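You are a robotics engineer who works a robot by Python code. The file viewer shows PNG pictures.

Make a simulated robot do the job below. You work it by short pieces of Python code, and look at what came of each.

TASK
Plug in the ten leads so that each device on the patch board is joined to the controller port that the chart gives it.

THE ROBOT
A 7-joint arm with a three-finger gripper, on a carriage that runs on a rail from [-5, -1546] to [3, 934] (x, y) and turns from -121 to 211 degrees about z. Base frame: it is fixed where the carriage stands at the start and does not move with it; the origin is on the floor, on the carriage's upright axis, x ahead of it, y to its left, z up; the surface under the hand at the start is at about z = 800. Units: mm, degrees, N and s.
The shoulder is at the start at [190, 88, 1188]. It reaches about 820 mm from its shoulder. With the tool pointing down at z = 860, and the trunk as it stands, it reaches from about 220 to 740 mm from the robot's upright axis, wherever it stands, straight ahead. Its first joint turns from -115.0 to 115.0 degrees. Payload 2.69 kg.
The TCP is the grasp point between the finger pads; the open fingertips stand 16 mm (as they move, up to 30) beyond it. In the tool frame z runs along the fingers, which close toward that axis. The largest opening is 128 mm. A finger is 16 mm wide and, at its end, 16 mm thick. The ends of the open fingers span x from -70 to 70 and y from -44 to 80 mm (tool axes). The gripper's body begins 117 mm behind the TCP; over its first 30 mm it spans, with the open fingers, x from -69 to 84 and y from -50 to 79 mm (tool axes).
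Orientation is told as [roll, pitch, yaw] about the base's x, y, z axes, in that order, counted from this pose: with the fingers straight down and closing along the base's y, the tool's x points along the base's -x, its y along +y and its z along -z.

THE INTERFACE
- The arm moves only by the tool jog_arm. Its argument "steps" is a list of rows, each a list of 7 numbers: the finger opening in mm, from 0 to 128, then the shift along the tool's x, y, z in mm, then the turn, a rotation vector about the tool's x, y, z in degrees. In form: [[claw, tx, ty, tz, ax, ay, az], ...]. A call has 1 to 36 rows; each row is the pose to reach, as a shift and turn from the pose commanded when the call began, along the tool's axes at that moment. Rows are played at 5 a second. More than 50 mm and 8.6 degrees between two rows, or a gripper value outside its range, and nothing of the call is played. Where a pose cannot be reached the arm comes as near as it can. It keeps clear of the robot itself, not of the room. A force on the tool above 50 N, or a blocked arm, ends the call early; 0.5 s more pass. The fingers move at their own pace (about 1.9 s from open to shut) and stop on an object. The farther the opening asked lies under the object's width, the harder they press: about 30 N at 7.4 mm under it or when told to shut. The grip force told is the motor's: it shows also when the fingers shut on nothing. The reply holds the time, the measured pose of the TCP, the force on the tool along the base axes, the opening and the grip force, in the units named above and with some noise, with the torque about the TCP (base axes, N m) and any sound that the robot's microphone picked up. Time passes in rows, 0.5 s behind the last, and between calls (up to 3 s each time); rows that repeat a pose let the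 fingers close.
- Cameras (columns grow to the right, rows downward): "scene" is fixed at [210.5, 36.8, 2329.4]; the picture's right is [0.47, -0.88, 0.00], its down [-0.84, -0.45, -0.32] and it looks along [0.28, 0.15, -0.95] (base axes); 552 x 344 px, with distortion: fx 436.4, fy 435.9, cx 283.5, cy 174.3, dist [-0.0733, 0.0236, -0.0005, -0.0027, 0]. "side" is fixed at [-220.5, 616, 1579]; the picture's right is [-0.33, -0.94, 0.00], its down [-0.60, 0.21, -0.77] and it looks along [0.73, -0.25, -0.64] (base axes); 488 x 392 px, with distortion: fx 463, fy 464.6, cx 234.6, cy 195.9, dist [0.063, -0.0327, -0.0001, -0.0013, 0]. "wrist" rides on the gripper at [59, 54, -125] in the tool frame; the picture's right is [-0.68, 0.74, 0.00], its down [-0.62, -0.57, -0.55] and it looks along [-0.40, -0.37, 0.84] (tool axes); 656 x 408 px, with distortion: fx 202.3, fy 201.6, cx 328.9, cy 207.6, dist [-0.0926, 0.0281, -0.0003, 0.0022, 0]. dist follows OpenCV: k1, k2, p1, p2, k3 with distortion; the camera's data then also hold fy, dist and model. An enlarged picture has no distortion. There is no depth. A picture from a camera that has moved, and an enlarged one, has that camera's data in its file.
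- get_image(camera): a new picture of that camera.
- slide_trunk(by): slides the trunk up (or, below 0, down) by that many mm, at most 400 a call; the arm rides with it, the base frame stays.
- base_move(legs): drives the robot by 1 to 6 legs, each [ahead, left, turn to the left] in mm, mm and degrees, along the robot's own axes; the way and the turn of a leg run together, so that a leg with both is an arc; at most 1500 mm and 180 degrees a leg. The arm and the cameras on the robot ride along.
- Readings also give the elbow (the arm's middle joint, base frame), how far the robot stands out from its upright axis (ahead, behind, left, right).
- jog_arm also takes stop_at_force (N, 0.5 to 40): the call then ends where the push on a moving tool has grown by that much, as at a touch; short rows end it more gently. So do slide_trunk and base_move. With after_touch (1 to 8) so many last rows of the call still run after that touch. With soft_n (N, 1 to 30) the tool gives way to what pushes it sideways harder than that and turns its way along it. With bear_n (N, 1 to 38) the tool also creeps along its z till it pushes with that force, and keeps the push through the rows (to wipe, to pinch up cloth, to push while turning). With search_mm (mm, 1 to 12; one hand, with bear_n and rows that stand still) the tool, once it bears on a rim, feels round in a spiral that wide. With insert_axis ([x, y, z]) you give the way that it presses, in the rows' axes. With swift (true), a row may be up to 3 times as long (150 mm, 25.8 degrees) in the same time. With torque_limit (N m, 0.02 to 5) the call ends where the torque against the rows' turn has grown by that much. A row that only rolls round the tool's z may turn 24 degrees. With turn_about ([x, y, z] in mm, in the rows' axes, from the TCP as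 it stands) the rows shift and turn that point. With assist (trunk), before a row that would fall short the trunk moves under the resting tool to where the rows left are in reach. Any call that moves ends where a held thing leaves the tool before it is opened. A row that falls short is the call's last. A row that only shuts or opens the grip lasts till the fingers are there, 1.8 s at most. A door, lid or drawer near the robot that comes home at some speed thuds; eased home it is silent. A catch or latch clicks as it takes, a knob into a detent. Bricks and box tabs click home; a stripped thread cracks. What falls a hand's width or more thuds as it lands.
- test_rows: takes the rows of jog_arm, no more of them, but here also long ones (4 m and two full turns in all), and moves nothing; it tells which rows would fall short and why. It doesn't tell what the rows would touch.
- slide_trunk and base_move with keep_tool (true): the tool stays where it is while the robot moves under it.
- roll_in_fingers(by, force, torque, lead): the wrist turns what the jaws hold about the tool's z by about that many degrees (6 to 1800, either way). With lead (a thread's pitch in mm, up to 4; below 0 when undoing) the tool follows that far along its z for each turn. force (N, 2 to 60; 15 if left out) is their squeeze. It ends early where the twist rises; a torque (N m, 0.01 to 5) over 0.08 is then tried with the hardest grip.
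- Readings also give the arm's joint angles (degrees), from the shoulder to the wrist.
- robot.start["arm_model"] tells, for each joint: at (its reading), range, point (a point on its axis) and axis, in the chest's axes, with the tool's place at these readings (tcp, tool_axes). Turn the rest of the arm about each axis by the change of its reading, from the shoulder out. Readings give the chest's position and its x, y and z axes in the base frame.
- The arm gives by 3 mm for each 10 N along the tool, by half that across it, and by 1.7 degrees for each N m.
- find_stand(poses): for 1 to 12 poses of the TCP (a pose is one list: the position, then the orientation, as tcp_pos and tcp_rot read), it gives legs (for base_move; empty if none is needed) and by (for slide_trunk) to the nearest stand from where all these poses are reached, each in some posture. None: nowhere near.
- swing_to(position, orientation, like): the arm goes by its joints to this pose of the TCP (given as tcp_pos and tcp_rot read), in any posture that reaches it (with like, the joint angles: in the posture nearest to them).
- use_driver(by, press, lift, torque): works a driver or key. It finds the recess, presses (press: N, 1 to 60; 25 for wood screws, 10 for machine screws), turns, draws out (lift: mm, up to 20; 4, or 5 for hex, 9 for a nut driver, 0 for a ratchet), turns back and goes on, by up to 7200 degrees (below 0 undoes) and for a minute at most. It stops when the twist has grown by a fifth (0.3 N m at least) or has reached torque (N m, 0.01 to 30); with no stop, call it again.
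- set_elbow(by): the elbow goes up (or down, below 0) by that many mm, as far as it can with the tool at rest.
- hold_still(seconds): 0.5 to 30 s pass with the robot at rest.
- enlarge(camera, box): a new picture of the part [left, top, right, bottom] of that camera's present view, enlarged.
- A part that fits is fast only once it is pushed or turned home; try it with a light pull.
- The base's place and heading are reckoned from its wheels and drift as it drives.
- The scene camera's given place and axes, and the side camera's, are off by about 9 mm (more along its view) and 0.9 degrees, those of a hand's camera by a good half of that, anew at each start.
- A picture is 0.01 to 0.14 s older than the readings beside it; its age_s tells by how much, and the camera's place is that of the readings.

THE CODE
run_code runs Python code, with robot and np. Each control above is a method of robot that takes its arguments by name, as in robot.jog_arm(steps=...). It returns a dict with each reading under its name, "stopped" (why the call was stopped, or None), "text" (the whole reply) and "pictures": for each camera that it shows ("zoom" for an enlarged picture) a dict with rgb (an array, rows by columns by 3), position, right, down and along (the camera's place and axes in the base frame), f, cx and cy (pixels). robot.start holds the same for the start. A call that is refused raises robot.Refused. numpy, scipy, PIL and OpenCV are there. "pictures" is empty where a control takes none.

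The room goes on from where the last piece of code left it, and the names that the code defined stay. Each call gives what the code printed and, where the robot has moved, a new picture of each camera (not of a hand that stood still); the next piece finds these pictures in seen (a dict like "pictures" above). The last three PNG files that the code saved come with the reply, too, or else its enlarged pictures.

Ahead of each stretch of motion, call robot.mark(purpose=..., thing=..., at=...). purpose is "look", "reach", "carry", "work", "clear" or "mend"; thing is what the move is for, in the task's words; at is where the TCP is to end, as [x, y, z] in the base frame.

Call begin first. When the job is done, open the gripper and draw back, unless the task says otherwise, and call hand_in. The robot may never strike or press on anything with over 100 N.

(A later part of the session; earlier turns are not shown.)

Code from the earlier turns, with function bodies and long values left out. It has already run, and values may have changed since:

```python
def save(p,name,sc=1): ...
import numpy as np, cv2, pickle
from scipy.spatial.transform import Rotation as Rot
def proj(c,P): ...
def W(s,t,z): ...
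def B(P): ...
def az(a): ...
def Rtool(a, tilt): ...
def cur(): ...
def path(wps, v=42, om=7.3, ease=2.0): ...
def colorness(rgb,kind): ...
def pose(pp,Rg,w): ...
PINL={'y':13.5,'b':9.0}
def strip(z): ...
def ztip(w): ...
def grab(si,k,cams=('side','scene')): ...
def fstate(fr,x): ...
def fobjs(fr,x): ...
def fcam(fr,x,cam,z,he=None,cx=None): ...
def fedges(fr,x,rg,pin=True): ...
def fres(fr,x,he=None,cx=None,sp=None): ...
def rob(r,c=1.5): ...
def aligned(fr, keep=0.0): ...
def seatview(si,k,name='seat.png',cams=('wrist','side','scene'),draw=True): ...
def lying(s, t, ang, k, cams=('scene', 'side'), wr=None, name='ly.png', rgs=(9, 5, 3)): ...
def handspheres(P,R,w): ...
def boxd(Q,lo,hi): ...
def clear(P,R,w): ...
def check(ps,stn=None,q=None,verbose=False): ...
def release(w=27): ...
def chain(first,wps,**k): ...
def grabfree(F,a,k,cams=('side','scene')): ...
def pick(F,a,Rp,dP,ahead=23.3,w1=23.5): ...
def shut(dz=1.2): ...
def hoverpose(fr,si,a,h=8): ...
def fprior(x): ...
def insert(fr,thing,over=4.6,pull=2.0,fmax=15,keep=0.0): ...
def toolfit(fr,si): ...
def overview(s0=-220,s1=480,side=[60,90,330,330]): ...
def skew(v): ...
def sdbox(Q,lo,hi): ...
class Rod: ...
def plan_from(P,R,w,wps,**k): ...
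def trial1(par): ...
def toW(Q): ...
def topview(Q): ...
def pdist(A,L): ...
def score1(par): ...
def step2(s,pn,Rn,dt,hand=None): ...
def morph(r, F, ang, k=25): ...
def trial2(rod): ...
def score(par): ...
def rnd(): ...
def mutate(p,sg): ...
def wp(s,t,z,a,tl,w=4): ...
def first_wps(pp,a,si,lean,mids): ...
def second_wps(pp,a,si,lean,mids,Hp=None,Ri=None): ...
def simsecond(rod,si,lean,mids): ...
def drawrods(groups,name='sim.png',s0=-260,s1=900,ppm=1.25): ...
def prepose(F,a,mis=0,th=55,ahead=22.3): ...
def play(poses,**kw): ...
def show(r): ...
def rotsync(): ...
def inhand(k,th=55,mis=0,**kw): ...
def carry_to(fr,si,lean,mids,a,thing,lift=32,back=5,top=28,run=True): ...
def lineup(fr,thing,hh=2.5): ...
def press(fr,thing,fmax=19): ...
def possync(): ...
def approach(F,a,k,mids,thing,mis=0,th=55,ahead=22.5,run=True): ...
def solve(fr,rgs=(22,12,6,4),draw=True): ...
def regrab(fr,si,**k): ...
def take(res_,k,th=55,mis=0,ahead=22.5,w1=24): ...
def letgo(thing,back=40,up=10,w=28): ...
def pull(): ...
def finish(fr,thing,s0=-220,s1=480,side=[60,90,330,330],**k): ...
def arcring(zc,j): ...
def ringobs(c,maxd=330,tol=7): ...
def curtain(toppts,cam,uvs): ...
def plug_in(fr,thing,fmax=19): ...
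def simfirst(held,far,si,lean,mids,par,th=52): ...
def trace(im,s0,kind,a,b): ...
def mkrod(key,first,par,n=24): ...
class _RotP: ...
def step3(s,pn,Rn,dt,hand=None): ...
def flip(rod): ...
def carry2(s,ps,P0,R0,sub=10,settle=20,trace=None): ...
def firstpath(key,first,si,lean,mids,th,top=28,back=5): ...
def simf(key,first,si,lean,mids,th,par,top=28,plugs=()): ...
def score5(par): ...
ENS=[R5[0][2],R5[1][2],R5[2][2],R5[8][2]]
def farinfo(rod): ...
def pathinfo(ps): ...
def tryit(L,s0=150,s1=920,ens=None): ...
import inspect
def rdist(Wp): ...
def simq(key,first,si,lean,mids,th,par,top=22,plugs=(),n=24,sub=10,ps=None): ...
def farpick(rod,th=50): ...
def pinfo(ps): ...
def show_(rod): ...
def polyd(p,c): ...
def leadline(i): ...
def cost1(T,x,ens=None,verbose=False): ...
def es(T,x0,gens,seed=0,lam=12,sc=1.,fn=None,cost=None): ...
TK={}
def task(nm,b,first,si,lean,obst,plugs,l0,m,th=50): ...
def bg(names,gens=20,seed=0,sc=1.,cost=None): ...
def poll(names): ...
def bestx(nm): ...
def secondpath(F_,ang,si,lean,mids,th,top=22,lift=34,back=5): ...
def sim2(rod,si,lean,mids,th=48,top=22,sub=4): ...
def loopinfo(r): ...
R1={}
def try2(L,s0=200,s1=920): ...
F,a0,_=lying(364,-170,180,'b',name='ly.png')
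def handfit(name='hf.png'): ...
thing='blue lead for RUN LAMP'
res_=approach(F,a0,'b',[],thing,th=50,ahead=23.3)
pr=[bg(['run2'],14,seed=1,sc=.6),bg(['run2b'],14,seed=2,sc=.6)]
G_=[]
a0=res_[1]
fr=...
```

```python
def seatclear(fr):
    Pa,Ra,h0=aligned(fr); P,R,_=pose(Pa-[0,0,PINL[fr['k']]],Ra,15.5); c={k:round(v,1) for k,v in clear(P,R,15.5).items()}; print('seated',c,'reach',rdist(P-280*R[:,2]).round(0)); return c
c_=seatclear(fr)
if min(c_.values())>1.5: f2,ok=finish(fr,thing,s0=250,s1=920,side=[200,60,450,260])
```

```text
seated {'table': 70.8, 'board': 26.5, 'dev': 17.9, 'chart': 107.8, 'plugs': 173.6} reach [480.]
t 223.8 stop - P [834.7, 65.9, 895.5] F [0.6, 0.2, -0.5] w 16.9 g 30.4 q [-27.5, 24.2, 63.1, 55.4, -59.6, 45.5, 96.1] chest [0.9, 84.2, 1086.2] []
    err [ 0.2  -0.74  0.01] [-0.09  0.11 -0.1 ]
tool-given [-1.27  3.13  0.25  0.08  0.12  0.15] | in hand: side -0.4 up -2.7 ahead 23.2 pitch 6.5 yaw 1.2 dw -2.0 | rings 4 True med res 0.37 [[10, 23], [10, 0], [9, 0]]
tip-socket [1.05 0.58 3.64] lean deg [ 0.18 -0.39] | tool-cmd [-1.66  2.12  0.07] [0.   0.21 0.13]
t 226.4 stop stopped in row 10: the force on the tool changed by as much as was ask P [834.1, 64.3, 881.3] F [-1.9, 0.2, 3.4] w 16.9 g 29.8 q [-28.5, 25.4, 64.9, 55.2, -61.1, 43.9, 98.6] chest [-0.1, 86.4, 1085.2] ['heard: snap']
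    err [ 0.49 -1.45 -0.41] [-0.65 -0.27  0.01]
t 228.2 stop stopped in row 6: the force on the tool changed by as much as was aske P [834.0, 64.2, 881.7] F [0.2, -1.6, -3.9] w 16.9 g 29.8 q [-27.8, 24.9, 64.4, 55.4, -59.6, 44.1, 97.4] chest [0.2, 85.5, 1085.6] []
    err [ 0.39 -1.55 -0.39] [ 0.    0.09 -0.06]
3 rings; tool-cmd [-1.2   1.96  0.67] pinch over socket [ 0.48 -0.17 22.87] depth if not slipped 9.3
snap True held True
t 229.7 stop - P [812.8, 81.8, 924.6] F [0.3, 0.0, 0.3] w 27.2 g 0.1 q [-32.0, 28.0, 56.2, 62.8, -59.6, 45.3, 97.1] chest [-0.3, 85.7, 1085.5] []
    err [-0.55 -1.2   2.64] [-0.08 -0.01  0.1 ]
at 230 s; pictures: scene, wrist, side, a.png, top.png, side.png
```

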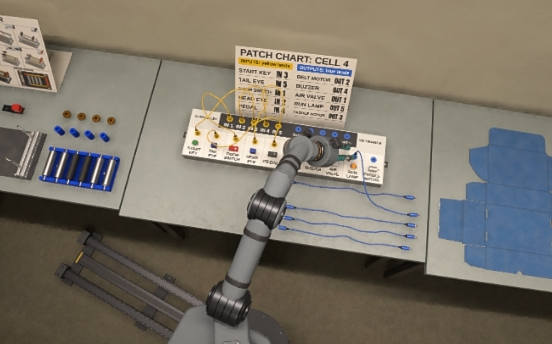

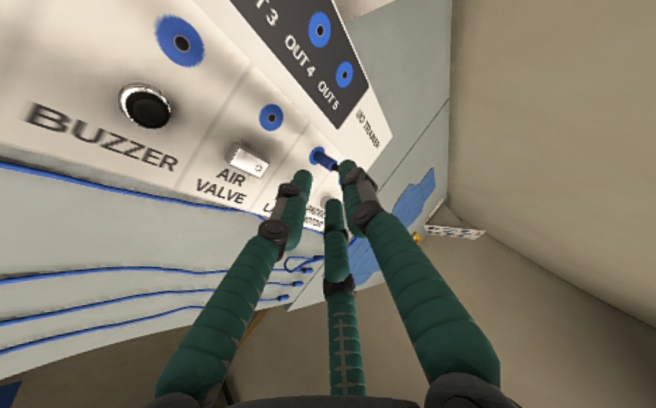

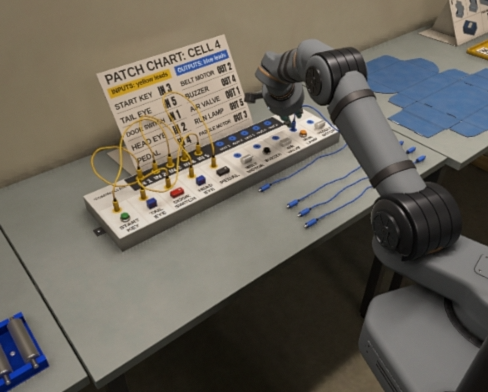

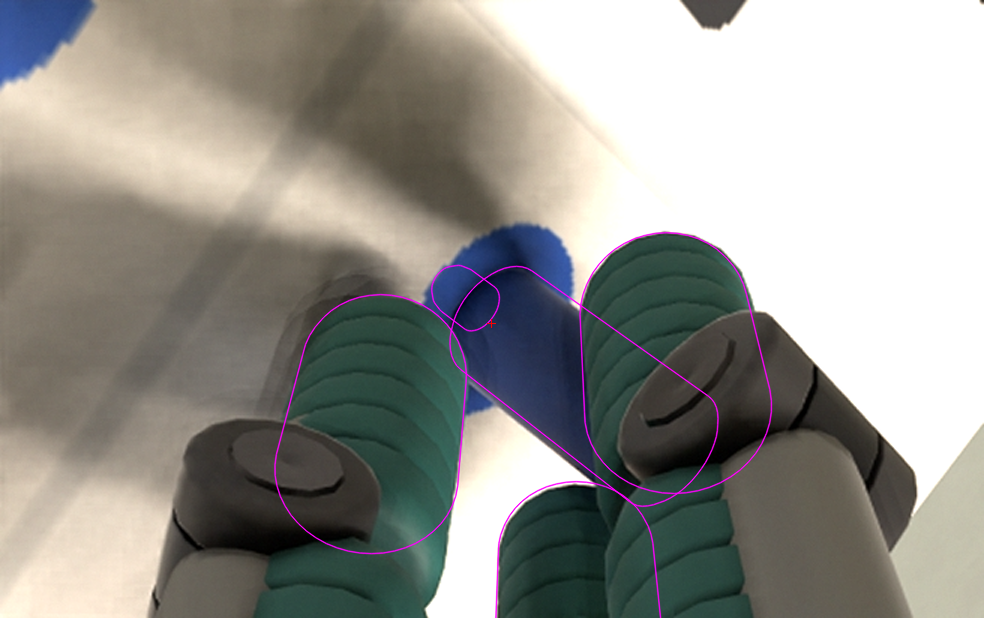

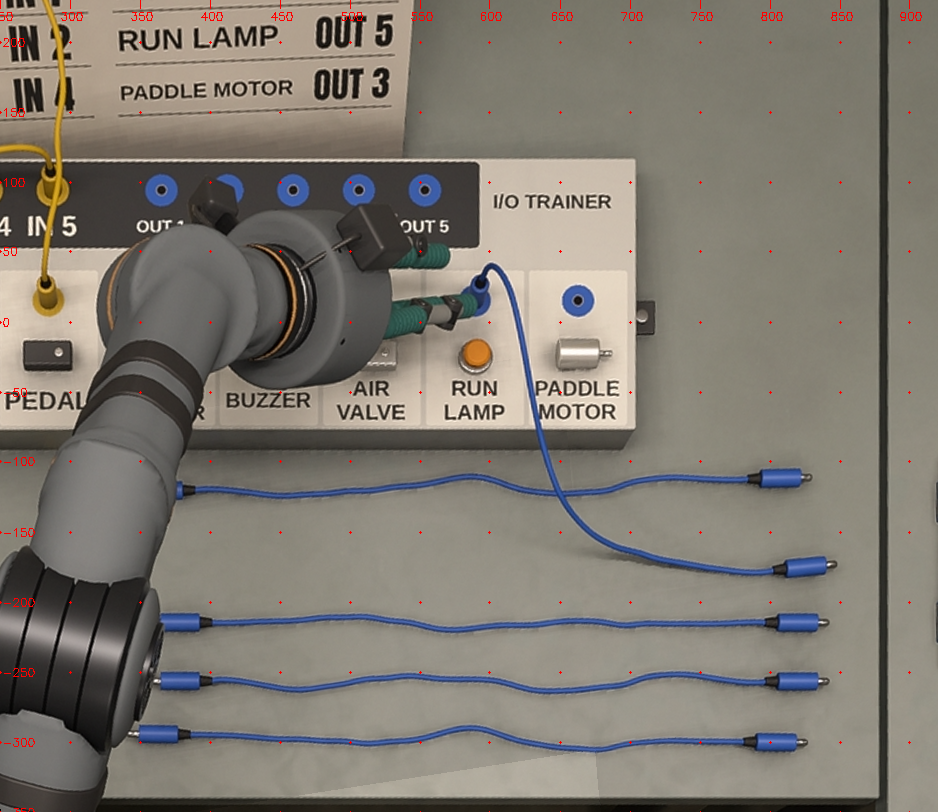

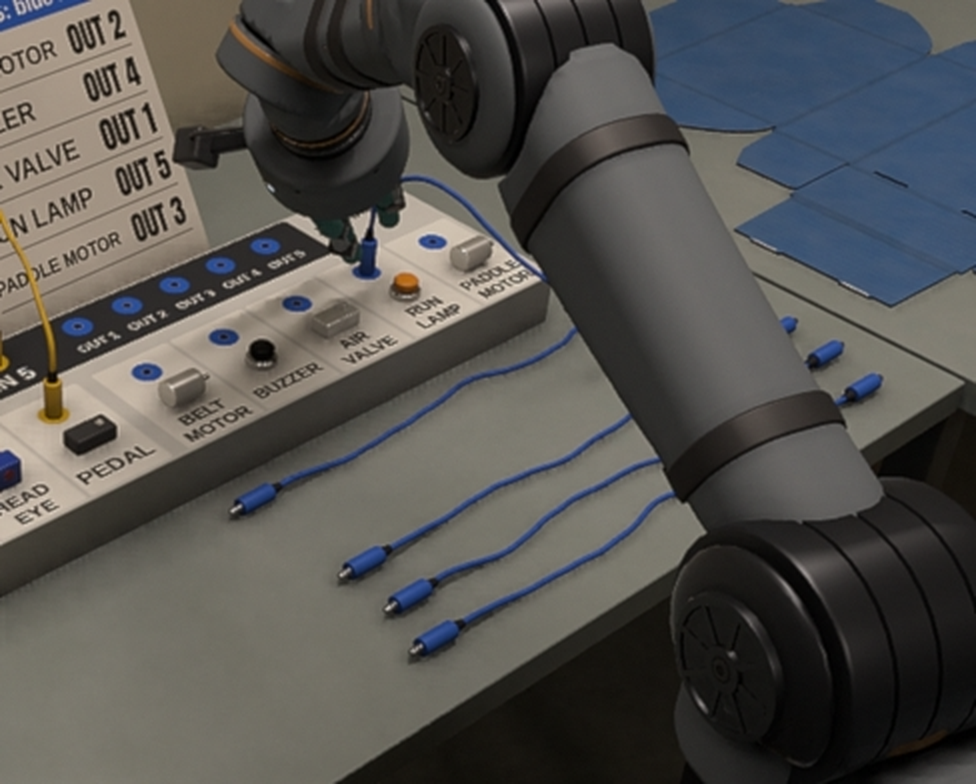

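```python
def seatclear(fr):
    Pa,Ra,h0=aligned(fr); P=Pa-[0,0,PINL[fr['k']]]; c={k:round(v,1) for k,v in clear(P,Ra,15.5).items()}; print('seated',c,'reach',rdist(P-280*Ra[:,2]).round(0)); return c
def wp(s,t,z,a,tl,w=4): return (W(s,t,z),a if tl is None else Rtool(a,tl),w)
def gm(Rend,pts,flip_=False):
    R0=cur()[1]; v=Rot.from_matrix(Rend@R0.T).as_rotvec(); n=np.linalg.norm(v)
    if flip_: v=v/n*(n-2*np.pi)
    print('turn',np.degrees(np.linalg.norm(v)).round(0),'about tool z',np.degrees(v@R0[:,2]).round(0))
    return [(s,t,z,Rot.from_rotvec(f*v).as_matrix()@R0,None) for s,t,z,f in pts]
F,a0,_=lying(839,-173,7,'b',cams=('scene',),name='ly.png')
print(B(cur()[0]))
m1=gm(Rtool(a0,43),[(555,-75,950,.13),(620,-165,955,.42),(720,-195,915,.75)])
approach(F,a0,'b',m1,thing,th=48,ahead=23.6,run=False)
m2=[(555,-80,950,160,-33),(620,-175,955,210,-8),(720,-200,915,260,22)]
approach(F,a0,'b',m2,thing,th=48,ahead=23.6,run=False)
```

```text
plug front [ 838.85 -173.74  807.35] heading 5.4 az 294.6 pitch 0.5 [64]
[[561.04 -14.34 909.65]]
turn 164.0 about tool z -162.0
26 rows; ik err 0.0 q end [  2.  11.  63.  74. -88.  44. -46.] min [-32.   9.  30.  65. -88.  40. -59.] max [  3.  30.  63.  97. -54.  45.  95.] max step 10.0 {'table': (22, 25), 'board': (44, 0), 'dev': (26, 0), 'chart': (132, 0), 'plugs': (40, 0)}
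   grasp ik 0.0 [  3.  10.  67.  69. -88.  43. -46.] {'table': 2, 'board': 67, 'dev': 100, 'chart': 296, 'plugs': 163}
28 rows; ik err 10.2 q end [ 57. -60.  94.   2. -72.  84. -94.] min [ -32.  -61.   29.    2.  -72.   29. -101.] max [ 58.  31.  94.  94.  -9. 122.  96.] max step 28.0 {'table': (22, 27), 'board': (44, 0), 'dev': (25, 0), 'chart': (131, 0), 'plugs': (40, 0)}
   grasp ik 0.0 [ 54. -55.  96.   2. -71.  80. -92.] {'table': 2, 'board': 67, 'dev': 100, 'chart': 296, 'plugs': 163}
would fall short: row 17, 18, 19, 20 (row 17: the arm is stretched; short by 14.0 mm and 7.0 degrees; another posture of the arm reaches the last pose; with assist the robot looks for a place from which the rows are in reach)
at 230 s; pictures: scene, wrist, side, ly.png
```

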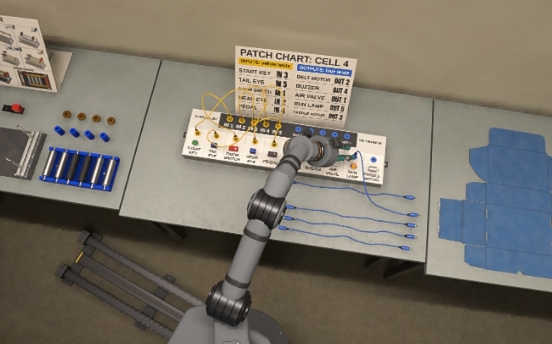

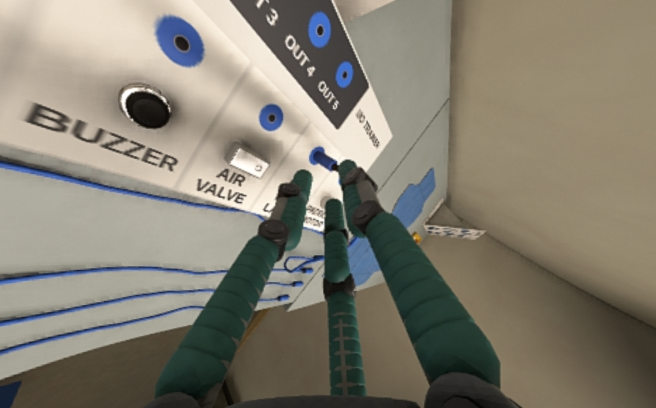

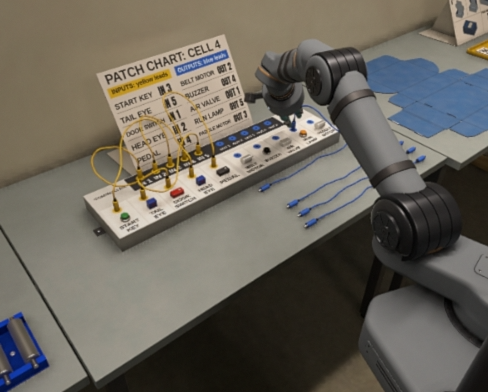

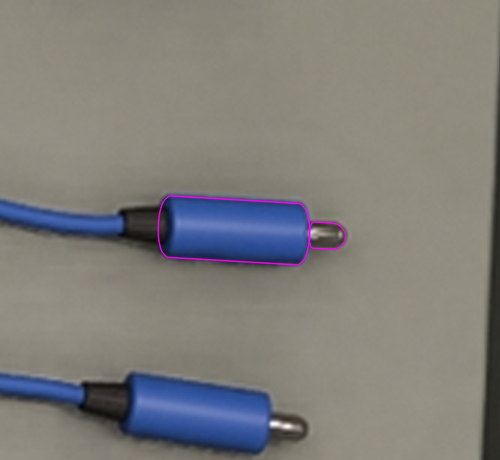

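```python
def dense(X,k=4): u=np.linspace(0,len(X)-1,(len(X)-1)*k+1); return np.c_[[np.interp(u,np.arange(len(X)),X[:,i]) for i in range(3)]].T
def cabclear(ps,Xs):
    X=np.vstack([dense(x) for x in Xs]); out=[]
    for P,R,w in ps:
        H,rad=handspheres(P,R,w); out.append(int((np.linalg.norm(B(H)[:,None]-X[None],axis=2)-rad[:,None]).min()-2))
    return out
def apath(F,a,mids,mis=0,th=50,ahead=23.5):
    Rp,G,pre=prepose(F,a,mis,th,ahead); return path([wp(*m,28) for m in mids]+[(pre+[0,0,28]-22*az(a+mis),Rtool(a+mis,th-5),28),(pre,Rp,28)])
mm=[(393,-255,851,92,47),(440,-238,883,75,24),(533,-164,905,86,-5),(587,-80,924,128,-33)]
R1['run2']=[simq(('b',2),'left',8,138,mm,50,p,n=18,sub=4) for p in ENS]; print([show_(r) for r in R1['run2']])
print(cabclear(apath(F,a0,m1,th=48),[r.nodes() for r in R1['run2']]))
def geo(Ra,Rb,pts):
    v=Rot.from_matrix(Rb@Ra.T).as_rotvec(); return [(s,t,z,Rot.from_rotvec(f*v).as_matrix()@Ra,None) for s,t,z,f in pts]
g1=geo(Rtool(a0,45),Rtool(190,-42),[(720,-190,895,.25),(610,-150,955,.6),(550,-45,975,.92)])
g2=geo(Rtool(a0,45),Rtool(190,-42),[(700,-190,895,.3),(580,-140,950,.68),(535,-30,960,.97)])
G_=try2([('run2',19,190,g1,48,25),('run2',19,190,g2,48,25),('run2',19,190,[(700,-215,890,265,32),(600,-190,945,225,-8),(545,-55,970,193,-37)],48,25)],s0=400)
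```

```text
['(824,-170,808) 3° d469 c54', '(825,-163,808) 7° d463 c55', '(813,-168,808) 6° d456 c55', '(818,-178,808) 1° d468 c57']
[9, 8, 18, 28, 34, 38, 40, 43, 48, 53, 57, 59, 62, 66, 71, 77, 82, 86, 90, 92, 86, 76, 63, 47, 24, 17]
run2 ['apex(627,146,143)', 'apex(624,148,141)', 'apex(610,112,184)', 'apex(608,172,94)'] [ 26. 490.  31.] seat {'board': 4, 'dev': 39, 'plugs': 34} 488
run2 ['apex(627,146,144)', 'apex(625,148,141)', 'apex(609,111,185)', 'apex(609,172,96)'] [ 27. 490.  31.] seat {'board': 4, 'dev': 39, 'plugs': 34} 488
run2 ['apex(627,145,144)', 'apex(625,148,142)', 'apex(609,111,185)', 'apex(610,172,97)'] [ 28. 499.  31.] seat {'board': 4, 'dev': 39, 'plugs': 34} 488
at 230 s; pictures: sim.png
```

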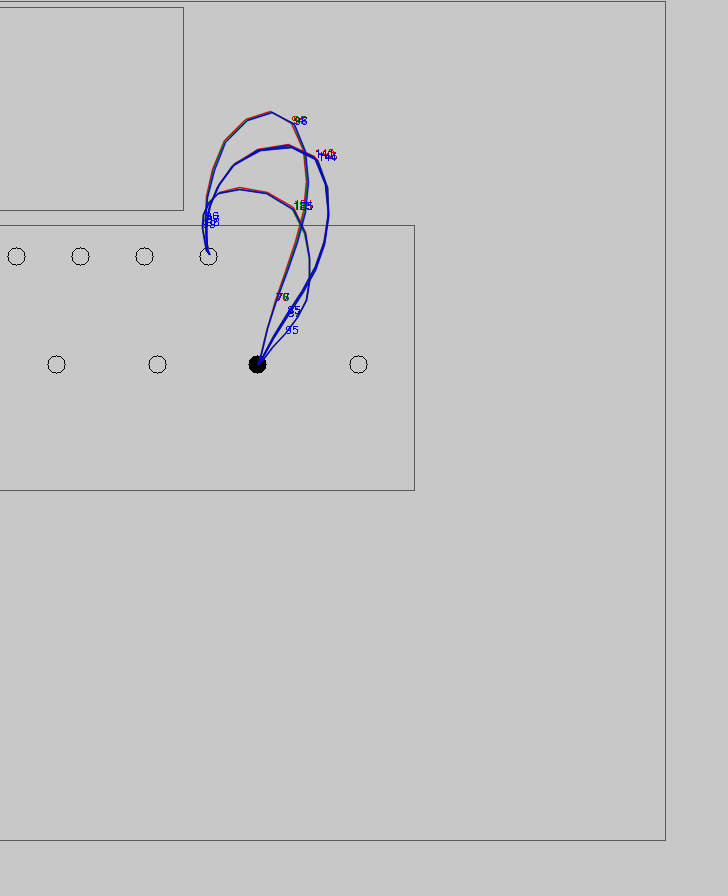

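```python
m1=gm(Rtool(a0,45),[(550,-70,945,.13),(620,-160,945,.42),(725,-188,905,.75)])
print(cabclear(apath(F,a0,m1,th=50),[r.nodes() for r in R1['run2']]))
res_=approach(F,a0,'b',m1,thing,th=50,ahead=23.5)
```

```text
turn 164.0 about tool z -162.0
[9, 9, 17, 26, 29, 34, 36, 35, 38, 42, 45, 48, 51, 56, 63, 68, 73, 78, 82, 82, 77, 70, 61, 46, 23, 16]
26 rows; ik err 0.0 q end [  0.  12.  63.  75. -93.  45. -41.] min [-32.  10.  32.  64. -93.  41. -53.] max [  1.  29.  63.  95. -56.  45.  95.] max step 10.0 {'table': (22, 25), 'board': (44, 0), 'dev': (25, 0), 'chart': (131, 0), 'plugs': (40, 0)}
   grasp ik 0.0 [  2.  12.  68.  70. -93.  44. -41.] {'table': 2, 'board': 65, 'dev': 98, 'chart': 293, 'plugs': 159}
t 235.2 stop - P [749.6, -199.1, 853.5] F [0.6, 0.0, 0.1] w 27.2 g 0.1 q [0.0, 11.5, 63.2, 75.3, -93.6, 45.4, -40.7] chest [-0.2, 85.8, 1085.6] []
    err [-0.73  0.49  0.35] [-0.04  0.   -0.23]
plug [ 838.85 -173.64  806.81] moved [ 0.1   0.04 -0.55] az 294.9 pitch -0.2 tool-cmd [-0.8   4.32 -0.88] [-0.19  0.14 -0.26] [65, 9, 30] [126, 31, 29]
at 235 s; pictures: scene, wrist, side, free.png
```

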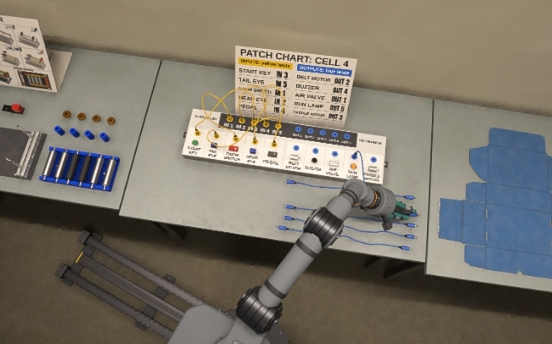

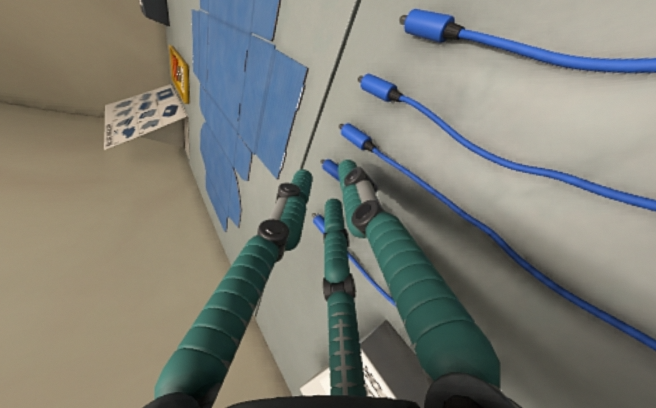

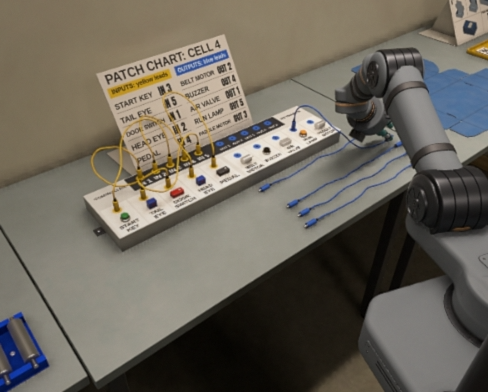

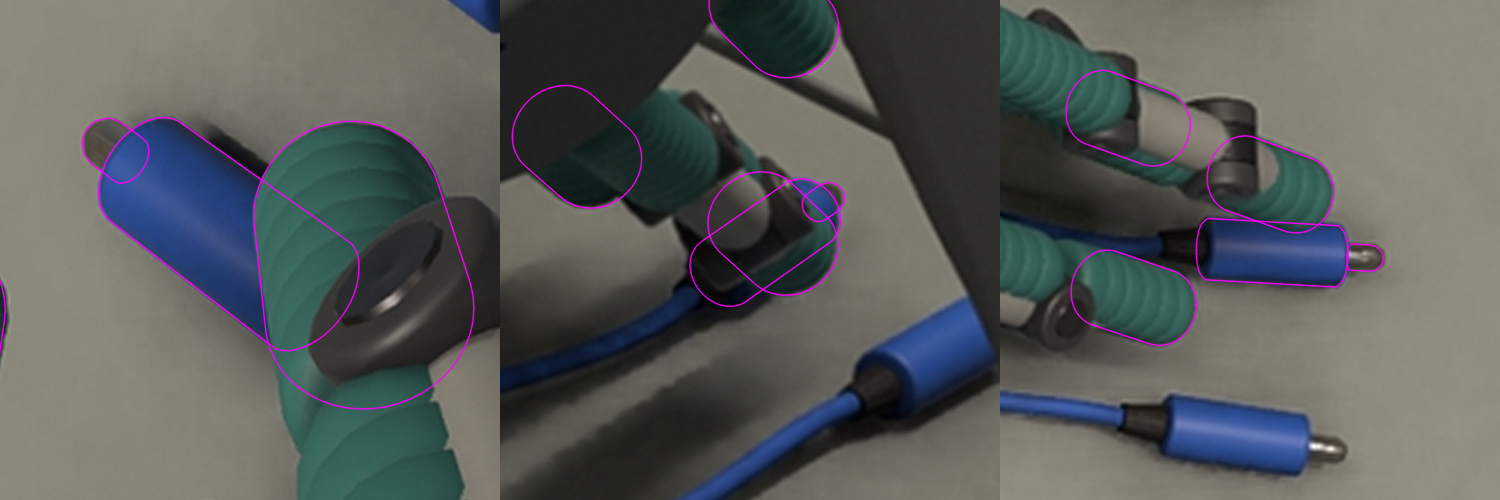

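```python
a0=res_[1]; fr=take(res_,'b',th=50,ahead=23.5)
if fr:
    fr1=fr; g1=geo(Rtool(a0,47),hoverpose(fr,19,189)[1],[(715,-185,895,.27),(600,-145,950,.63),(543,-35,965,.94)])
    fr=carry_to(fr,19,189,g1,a0,thing,top=24)
    if fr: seatclear(fr)
```

```text
t 237.7 stop stopped in row 9: the force on the tool changed by as much as was aske P [756.4, -217.4, 831.7] F [0.7, 0.0, -0.1] w 24.3 g 0.0 q [1.8, 11.1, 67.8, 69.9, -93.2, 44.4, -41.9] chest [-0.3, 85.8, 1085.5] []
touch at pinch z 808.9, plug axis 806.8
t 238.7 stop - P [756.8, -217.2, 831.6] F [-0.8, 0.4, 1.7] w 16.8 g 30.1 q [1.9, 11.1, 67.9, 69.8, -93.3, 44.4, -41.8] chest [0.1, 85.6, 1085.5] []
    err [ 0.77 -5.05  0.24] [-0.04  0.   -0.23]
tool-given [-0.5   3.55 -0.75 -0.14  0.13 -0.09] | in hand: side -0.1 up -2.0 ahead 23.4 pitch 4.3 yaw 0.7 dw -1.6 | rings 0 False med res 0.28 [[54, 28], [11, 8], [11, 0]]
23 rows; ik err 0.1 q end [-5.  9. 63. 52. 10. 32. -3.] min [ -6.   9.  29.  51. -91.  31. -55.] max [ 3. 12. 66. 92. 13. 50. -3.] max step 15.0 {'table': (15, 0), 'board': (25, 22), 'dev': (59, 22), 'chart': (51, 22), 'plugs': (41, 22)}
   seated: {'table': 48, 'board': 4, 'dev': 40, 'chart': 40, 'plugs': 35}
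t 243.6 stop - P [889.6, 102.0, 901.9] F [0.1, 0.3, 0.3] w 16.8 g 29.9 q [-4.8, 7.9, 63.3, 51.2, 9.4, 32.5, -2.8] chest [0.5, 85.6, 1085.5] []
    err [ 1.11 -2.46  0.11] [ 0.02 -0.25 -0.04]
tool-given [-1.72  2.41  0.53  0.17  0.26  0.03] | in hand: side -0.1 up -2.5 ahead 24.1 pitch 3.5 yaw 2.5 dw -1.6 | rings 5 True med res 0.36 [[58, 0], [20, 5], [0, 0]]
tip-socket [ 0.78 -0.2   8.7 ] lean deg [ 1.02 -1.38] | tool-cmd [-0.29  0.46  0.86] [0.2  0.05 0.01]
seated {'table': 48.4, 'board': 4.1, 'dev': 40.8, 'chart': 40.7, 'plugs': 34.4} reach [501.]
at 244 s; pictures: scene, wrist, side, fit.png
```

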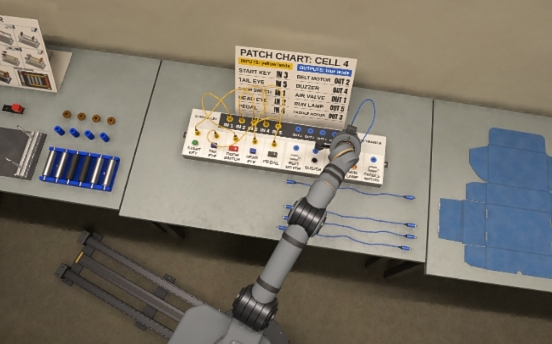

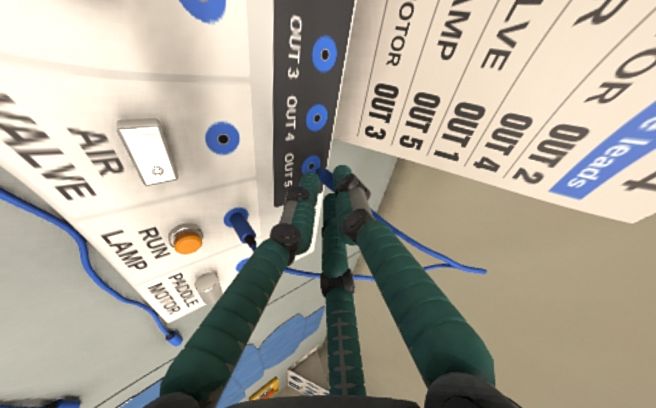

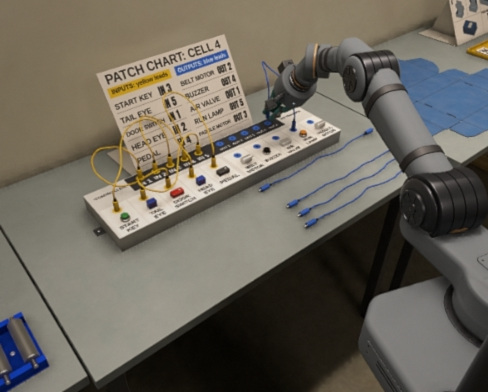

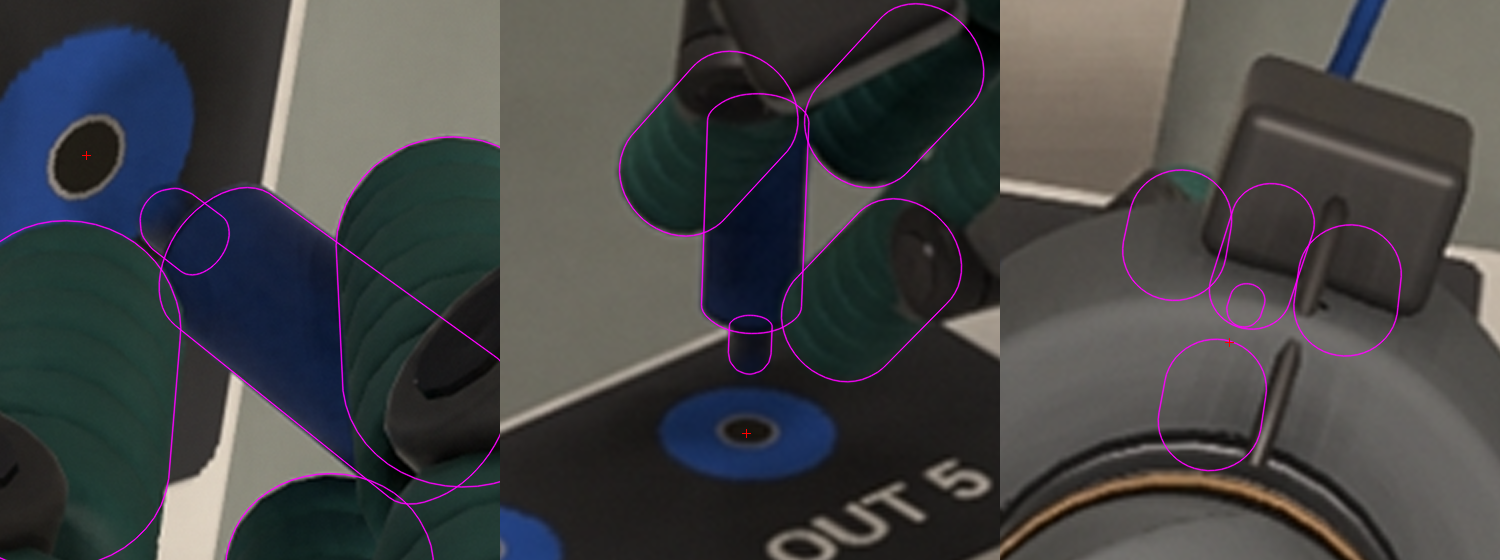

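```python
for cam,z in fr['views']:
    c=fcam(fr,fr['x'],cam,z); P,R,F_,p_,_,_=fstate(fr,fr['x'])
    u=proj(c,F_-5*p_)[0].astype(int); print(cam,z['rgb'][u[1],u[0]],colorness(z['rgb'],'b')[u[1],u[0]])
    if cam!='scene': save((np.clip(np.hstack([colorness(z['rgb'],'b')]),0,1)*255).astype(np.uint8)[:,:,None].repeat(3,2),'c_%s.png'%cam)
```

```text
wrist [18 30 59] 0.92583185
side [ 9 18 38] 0.9273421
scene [70 68 65] -0.0
at 244 s; pictures: c_wrist.png, c_side.png
```

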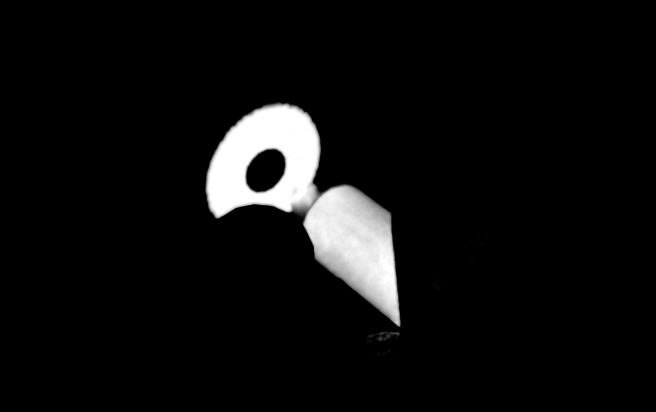

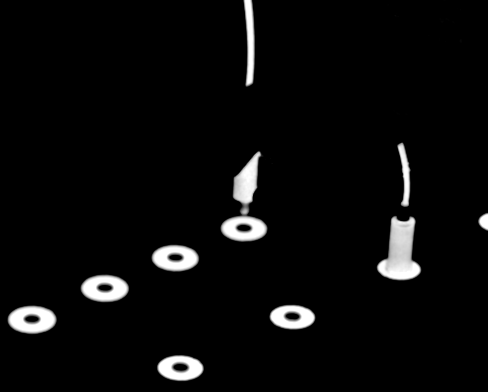

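```python
f2,ok=finish(fr,thing,s0=250,s1=920,side=[150,40,420,260])
```

```text
t 246.7 stop stopped in row 12: the force on the tool changed by as much as was ask P [890.0, 100.8, 883.3] F [-3.6, 0.5, 4.1] w 16.8 g 29.5 q [-3.4, 6.9, 65.7, 51.0, 14.2, 30.3, -6.1] chest [-0.8, 86.1, 1084.4] ['heard: snap']
    err [ 1.41 -2.68 -0.88] [-0.01 -1.43  0.05]
t 249.0 stop stopped in row 7: the force on the tool changed by as much as was aske P [890.9, 99.3, 883.9] F [-1.1, -0.3, -3.1] w 16.8 g 30.0 q [-3.2, 6.8, 65.9, 49.7, 12.9, 32.3, -5.6] chest [0.7, 84.6, 1085.3] []
    err [ 2.31 -4.18  0.2 ] [ 0.1  -0.7   0.09]
4 rings; tool-cmd [ 1.09 -0.14  0.76] pinch over socket [ 1.58 -0.53 23.62] depth if not slipped 9.5
snap True held True
t 250.5 stop - P [865.5, 96.2, 925.5] F [-0.4, 0.0, 0.5] w 27.7 g 0.1 q [-3.4, 7.9, 54.3, 65.1, 19.0, 27.8, -10.2] chest [0.4, 84.5, 1085.2] []
    err [ 1.3  -2.16  0.51] [ 0.18 -1.43  0.05]
at 250 s; pictures: scene, wrist, side, a.png, top.png, side.png
```

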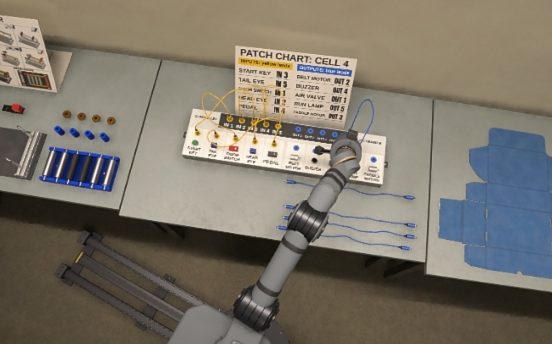

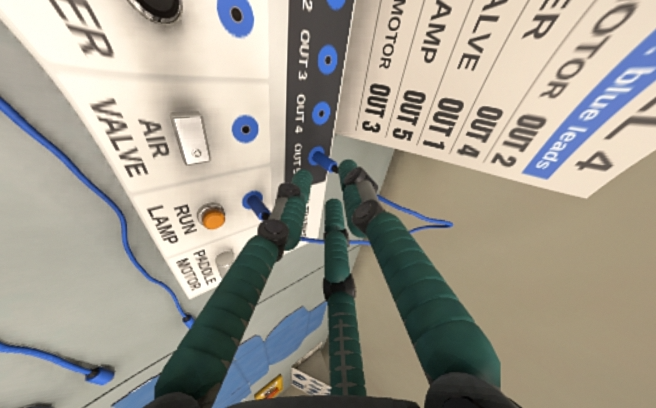

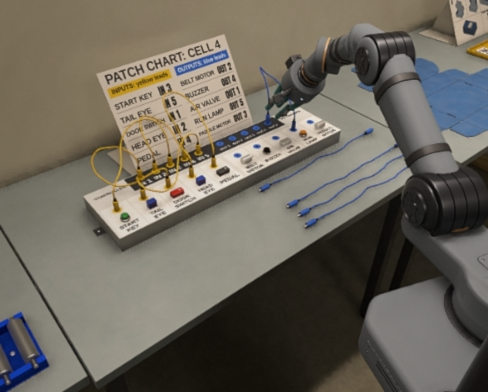

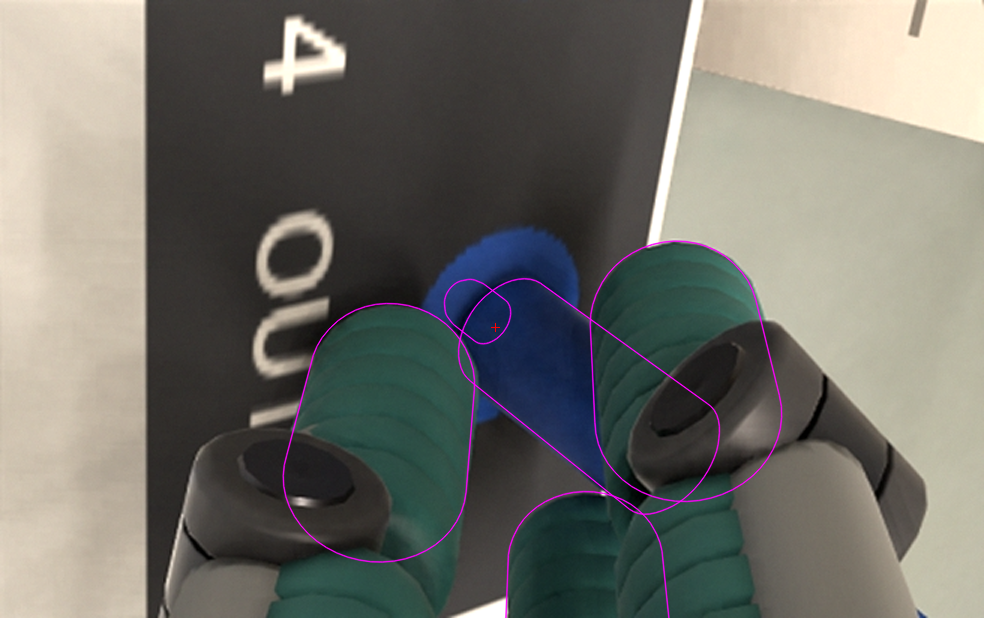

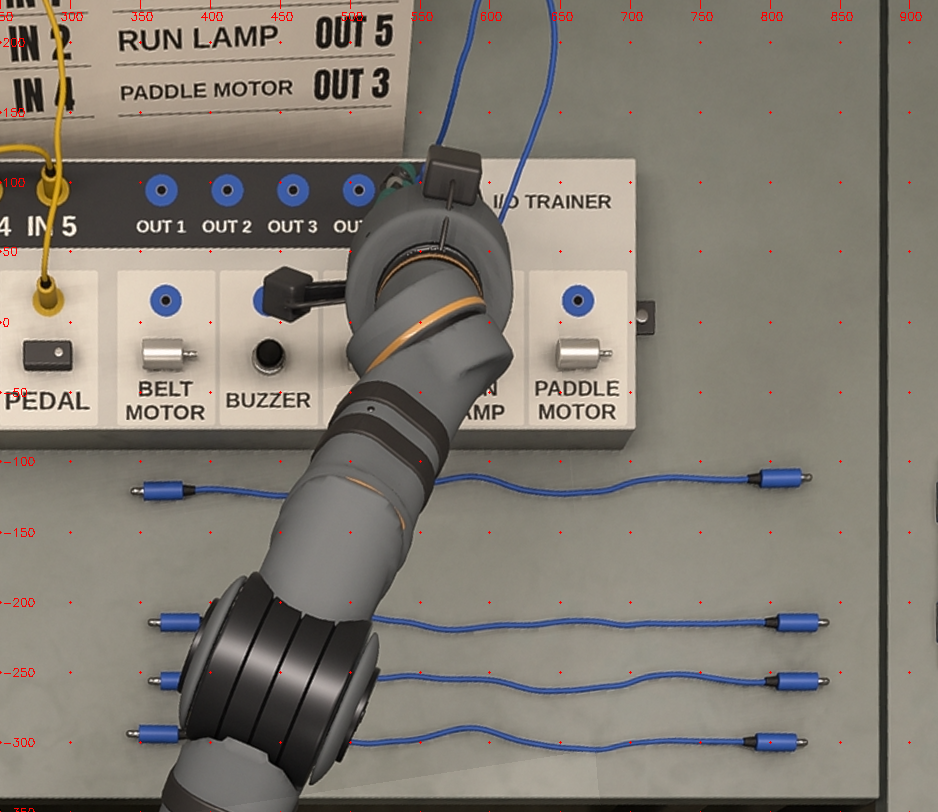

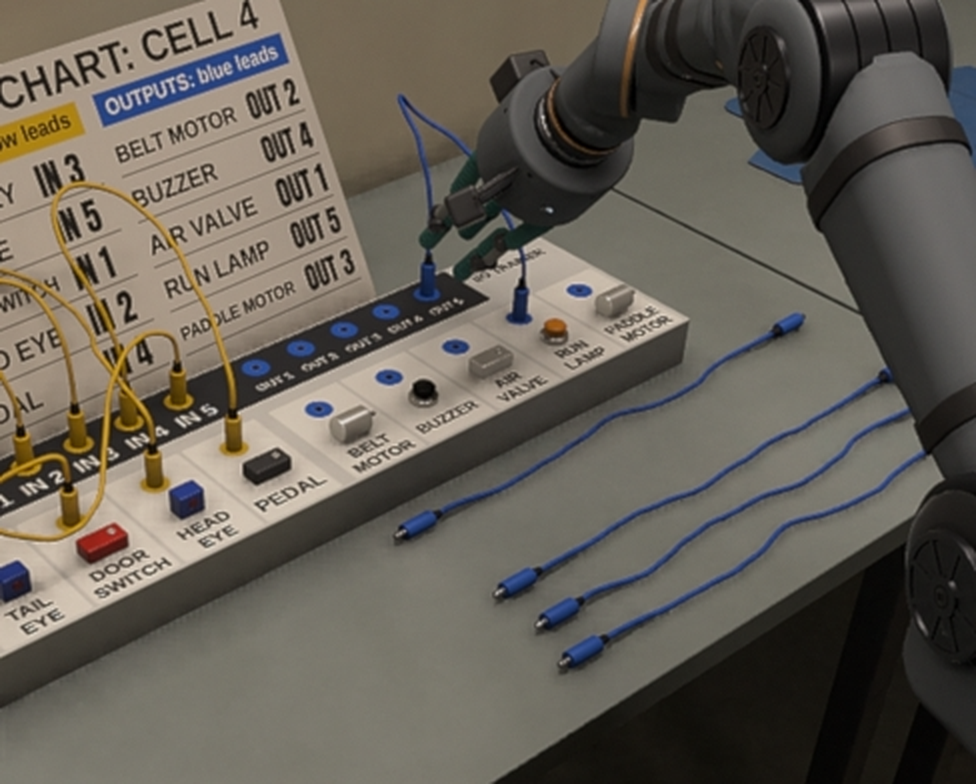

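```python
thing='blue lead for BUZZER'
F,a0,_=lying(364,-214,180,'b',name=None)
m1=gm(Rtool(a0,45),[(515,-35,950,.15),(475,-135,935,.5),(445,-200,895,.85)])
res_=approach(F,a0,'b',m1,thing,th=50,ahead=23.3)
```

```text
plug front [ 364.23 -214.45  806.82] heading -179.6 az 109.6 pitch 0.7 [63, 41]
turn 110.0 about tool z 86.0
19 rows; ik err 0.0 q end [  3.  15.  67.  66.   6. 101.  34.] min [-8.  9. 36. 66. -4. 29. -8.] max [  3.  15.  67.  79.  17. 102.  37.] max step 7.0 {'table': (22, 18), 'board': (46, 0), 'dev': (44, 0), 'chart': (90, 0), 'plugs': (39, 0)}
   grasp ik 0.0 [ 1. 16. 69. 68.  9. 97. 34.] {'table': 2, 'board': 80, 'dev': 89, 'chart': 236, 'plugs': 146}
t 254.7 stop - P [597.5, 134.6, 855.0] F [-1.0, 0.5, -0.7] w 27.7 g 0.1 q [3.8, 14.0, 66.9, 65.6, 6.3, 102.0, 34.6] chest [-0.7, 83.3, 1084.8] []
    err [ 2.21 -3.31  1.85] [ 0.1  -0.12 -0.28]
plug [ 364.38 -214.28  806.63] moved [ 0.21 -0.09 -0.19] az 109.2 pitch 0.5 tool-cmd [ 2.11 -0.71  1.33] [ 0.03 -0.22  0.03] [60, 27, 33] [114, 81, 36]
at 255 s; pictures: scene, wrist, side, free.png
```

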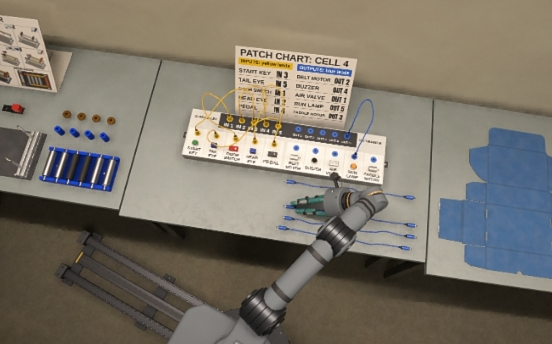

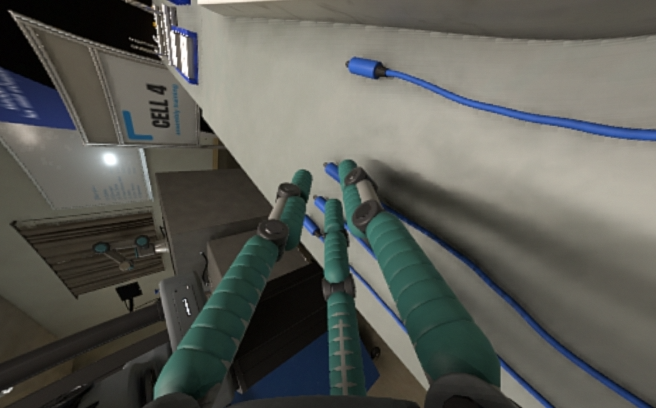

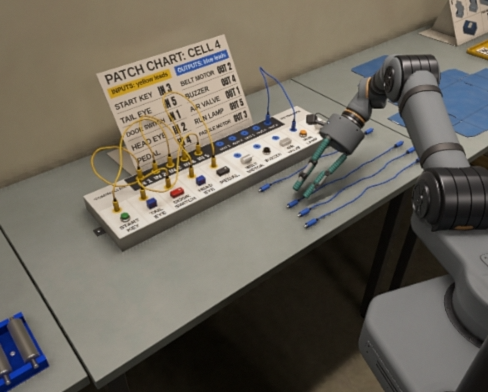

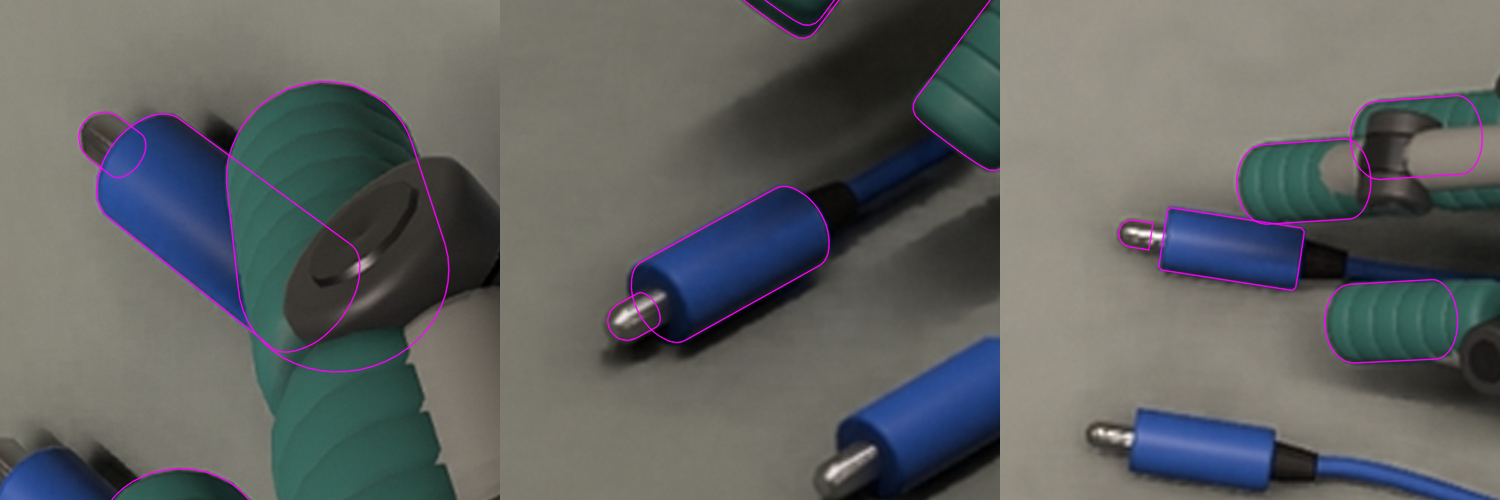

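```python
src=inspect.getsource(cost1).replace("max(35-od,0)/6","max(T.get('od',35)-od,0)/6").replace("c=.12*n+","c=.12*n+T.get('kl',0)*np.linalg.norm(np.diff([P+R@RZ120.T@PIN for P,R,w in pp_[2]],axis=0),axis=1).sum()+").replace("max(dd-478,0)/8","max(dd-T.get('dmax',478),0)/8")
exec(src); COST1SRC=src
TK['buz3a']=dict(TK['buz3'],od=48,kl=.004,dmax=470,x0=np.r_[130,np.ravel([(265,-235,860,92,45),(300,-195,884,70,30),(385,-130,915,90,5),(445,-60,920,125,-33)])].astype(float))
TK['buz3b']=dict(TK['buz3a'],x0=bestx('buz3'))
pr=[bg(['buz3a'],16,seed=1,sc=.7),bg(['buz3b'],16,seed=2,sc=.7)]
for p_ in pr: p_.join(140)
poll(['buz3a','buz3b'])
```

```text
buz3a 12 0.88 5.3 135.0 [[262, -180, 863, 84, 27], [261, -196, 914, 85, 29], [401, -139, 906, 85, 9], [448, -68, 918, 124, -35]]
buz3b 12 0.66 6.0 136.0 [[245, -266, 869, 83, 55], [341, -239, 879, 75, 32], [417, -150, 899, 90, 15], [469, -77, 926, 121, -44]]
at 255 s; pictures: none, as the robot has not moved
```

```python
for p_ in pr: p_.join(120)
poll(['buz3a','buz3b']); G_=[]
for nm in('buz3a','buz3b'): G_.append(cost1(dict(TK[nm],cut=1e9),bestx(nm),verbose=True))
drawrods(G_,s0=200,s1=920,ppm=1.3)
```

```text
buz3a 15 0.54 5.3 135.0 [[262, -180, 863, 84, 27], [261, -196, 914, 85, 29], [401, -139, 906, 85, 9], [448, -68, 918, 124, -35]]
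buz3b 15 0.5 5.9 134.0 [[242, -239, 868, 83, 56], [346, -239, 885, 75, 32], [418, -151, 897, 84, 11], [472, -70, 924, 122, -37]]
rows 26 d 496 clear 18 ['(705,-212,809) -16° d469 c56', '(699,-209,807) -11° d446 c63', '(679,-209,807) -8° d431 c67', '(688,-218,808) -14° d450 c65'] [0. 0. 0. 0.]
rows 28 d 501 clear 19 ['(715,-208,808) -16° d473 c54', '(711,-205,807) -11° d455 c59', '(699,-209,807) -11° d448 c62', '(710,-211,807) -14° d463 c58'] [0.1 0.  0.  0. ]
at 255 s; pictures: sim.png
```

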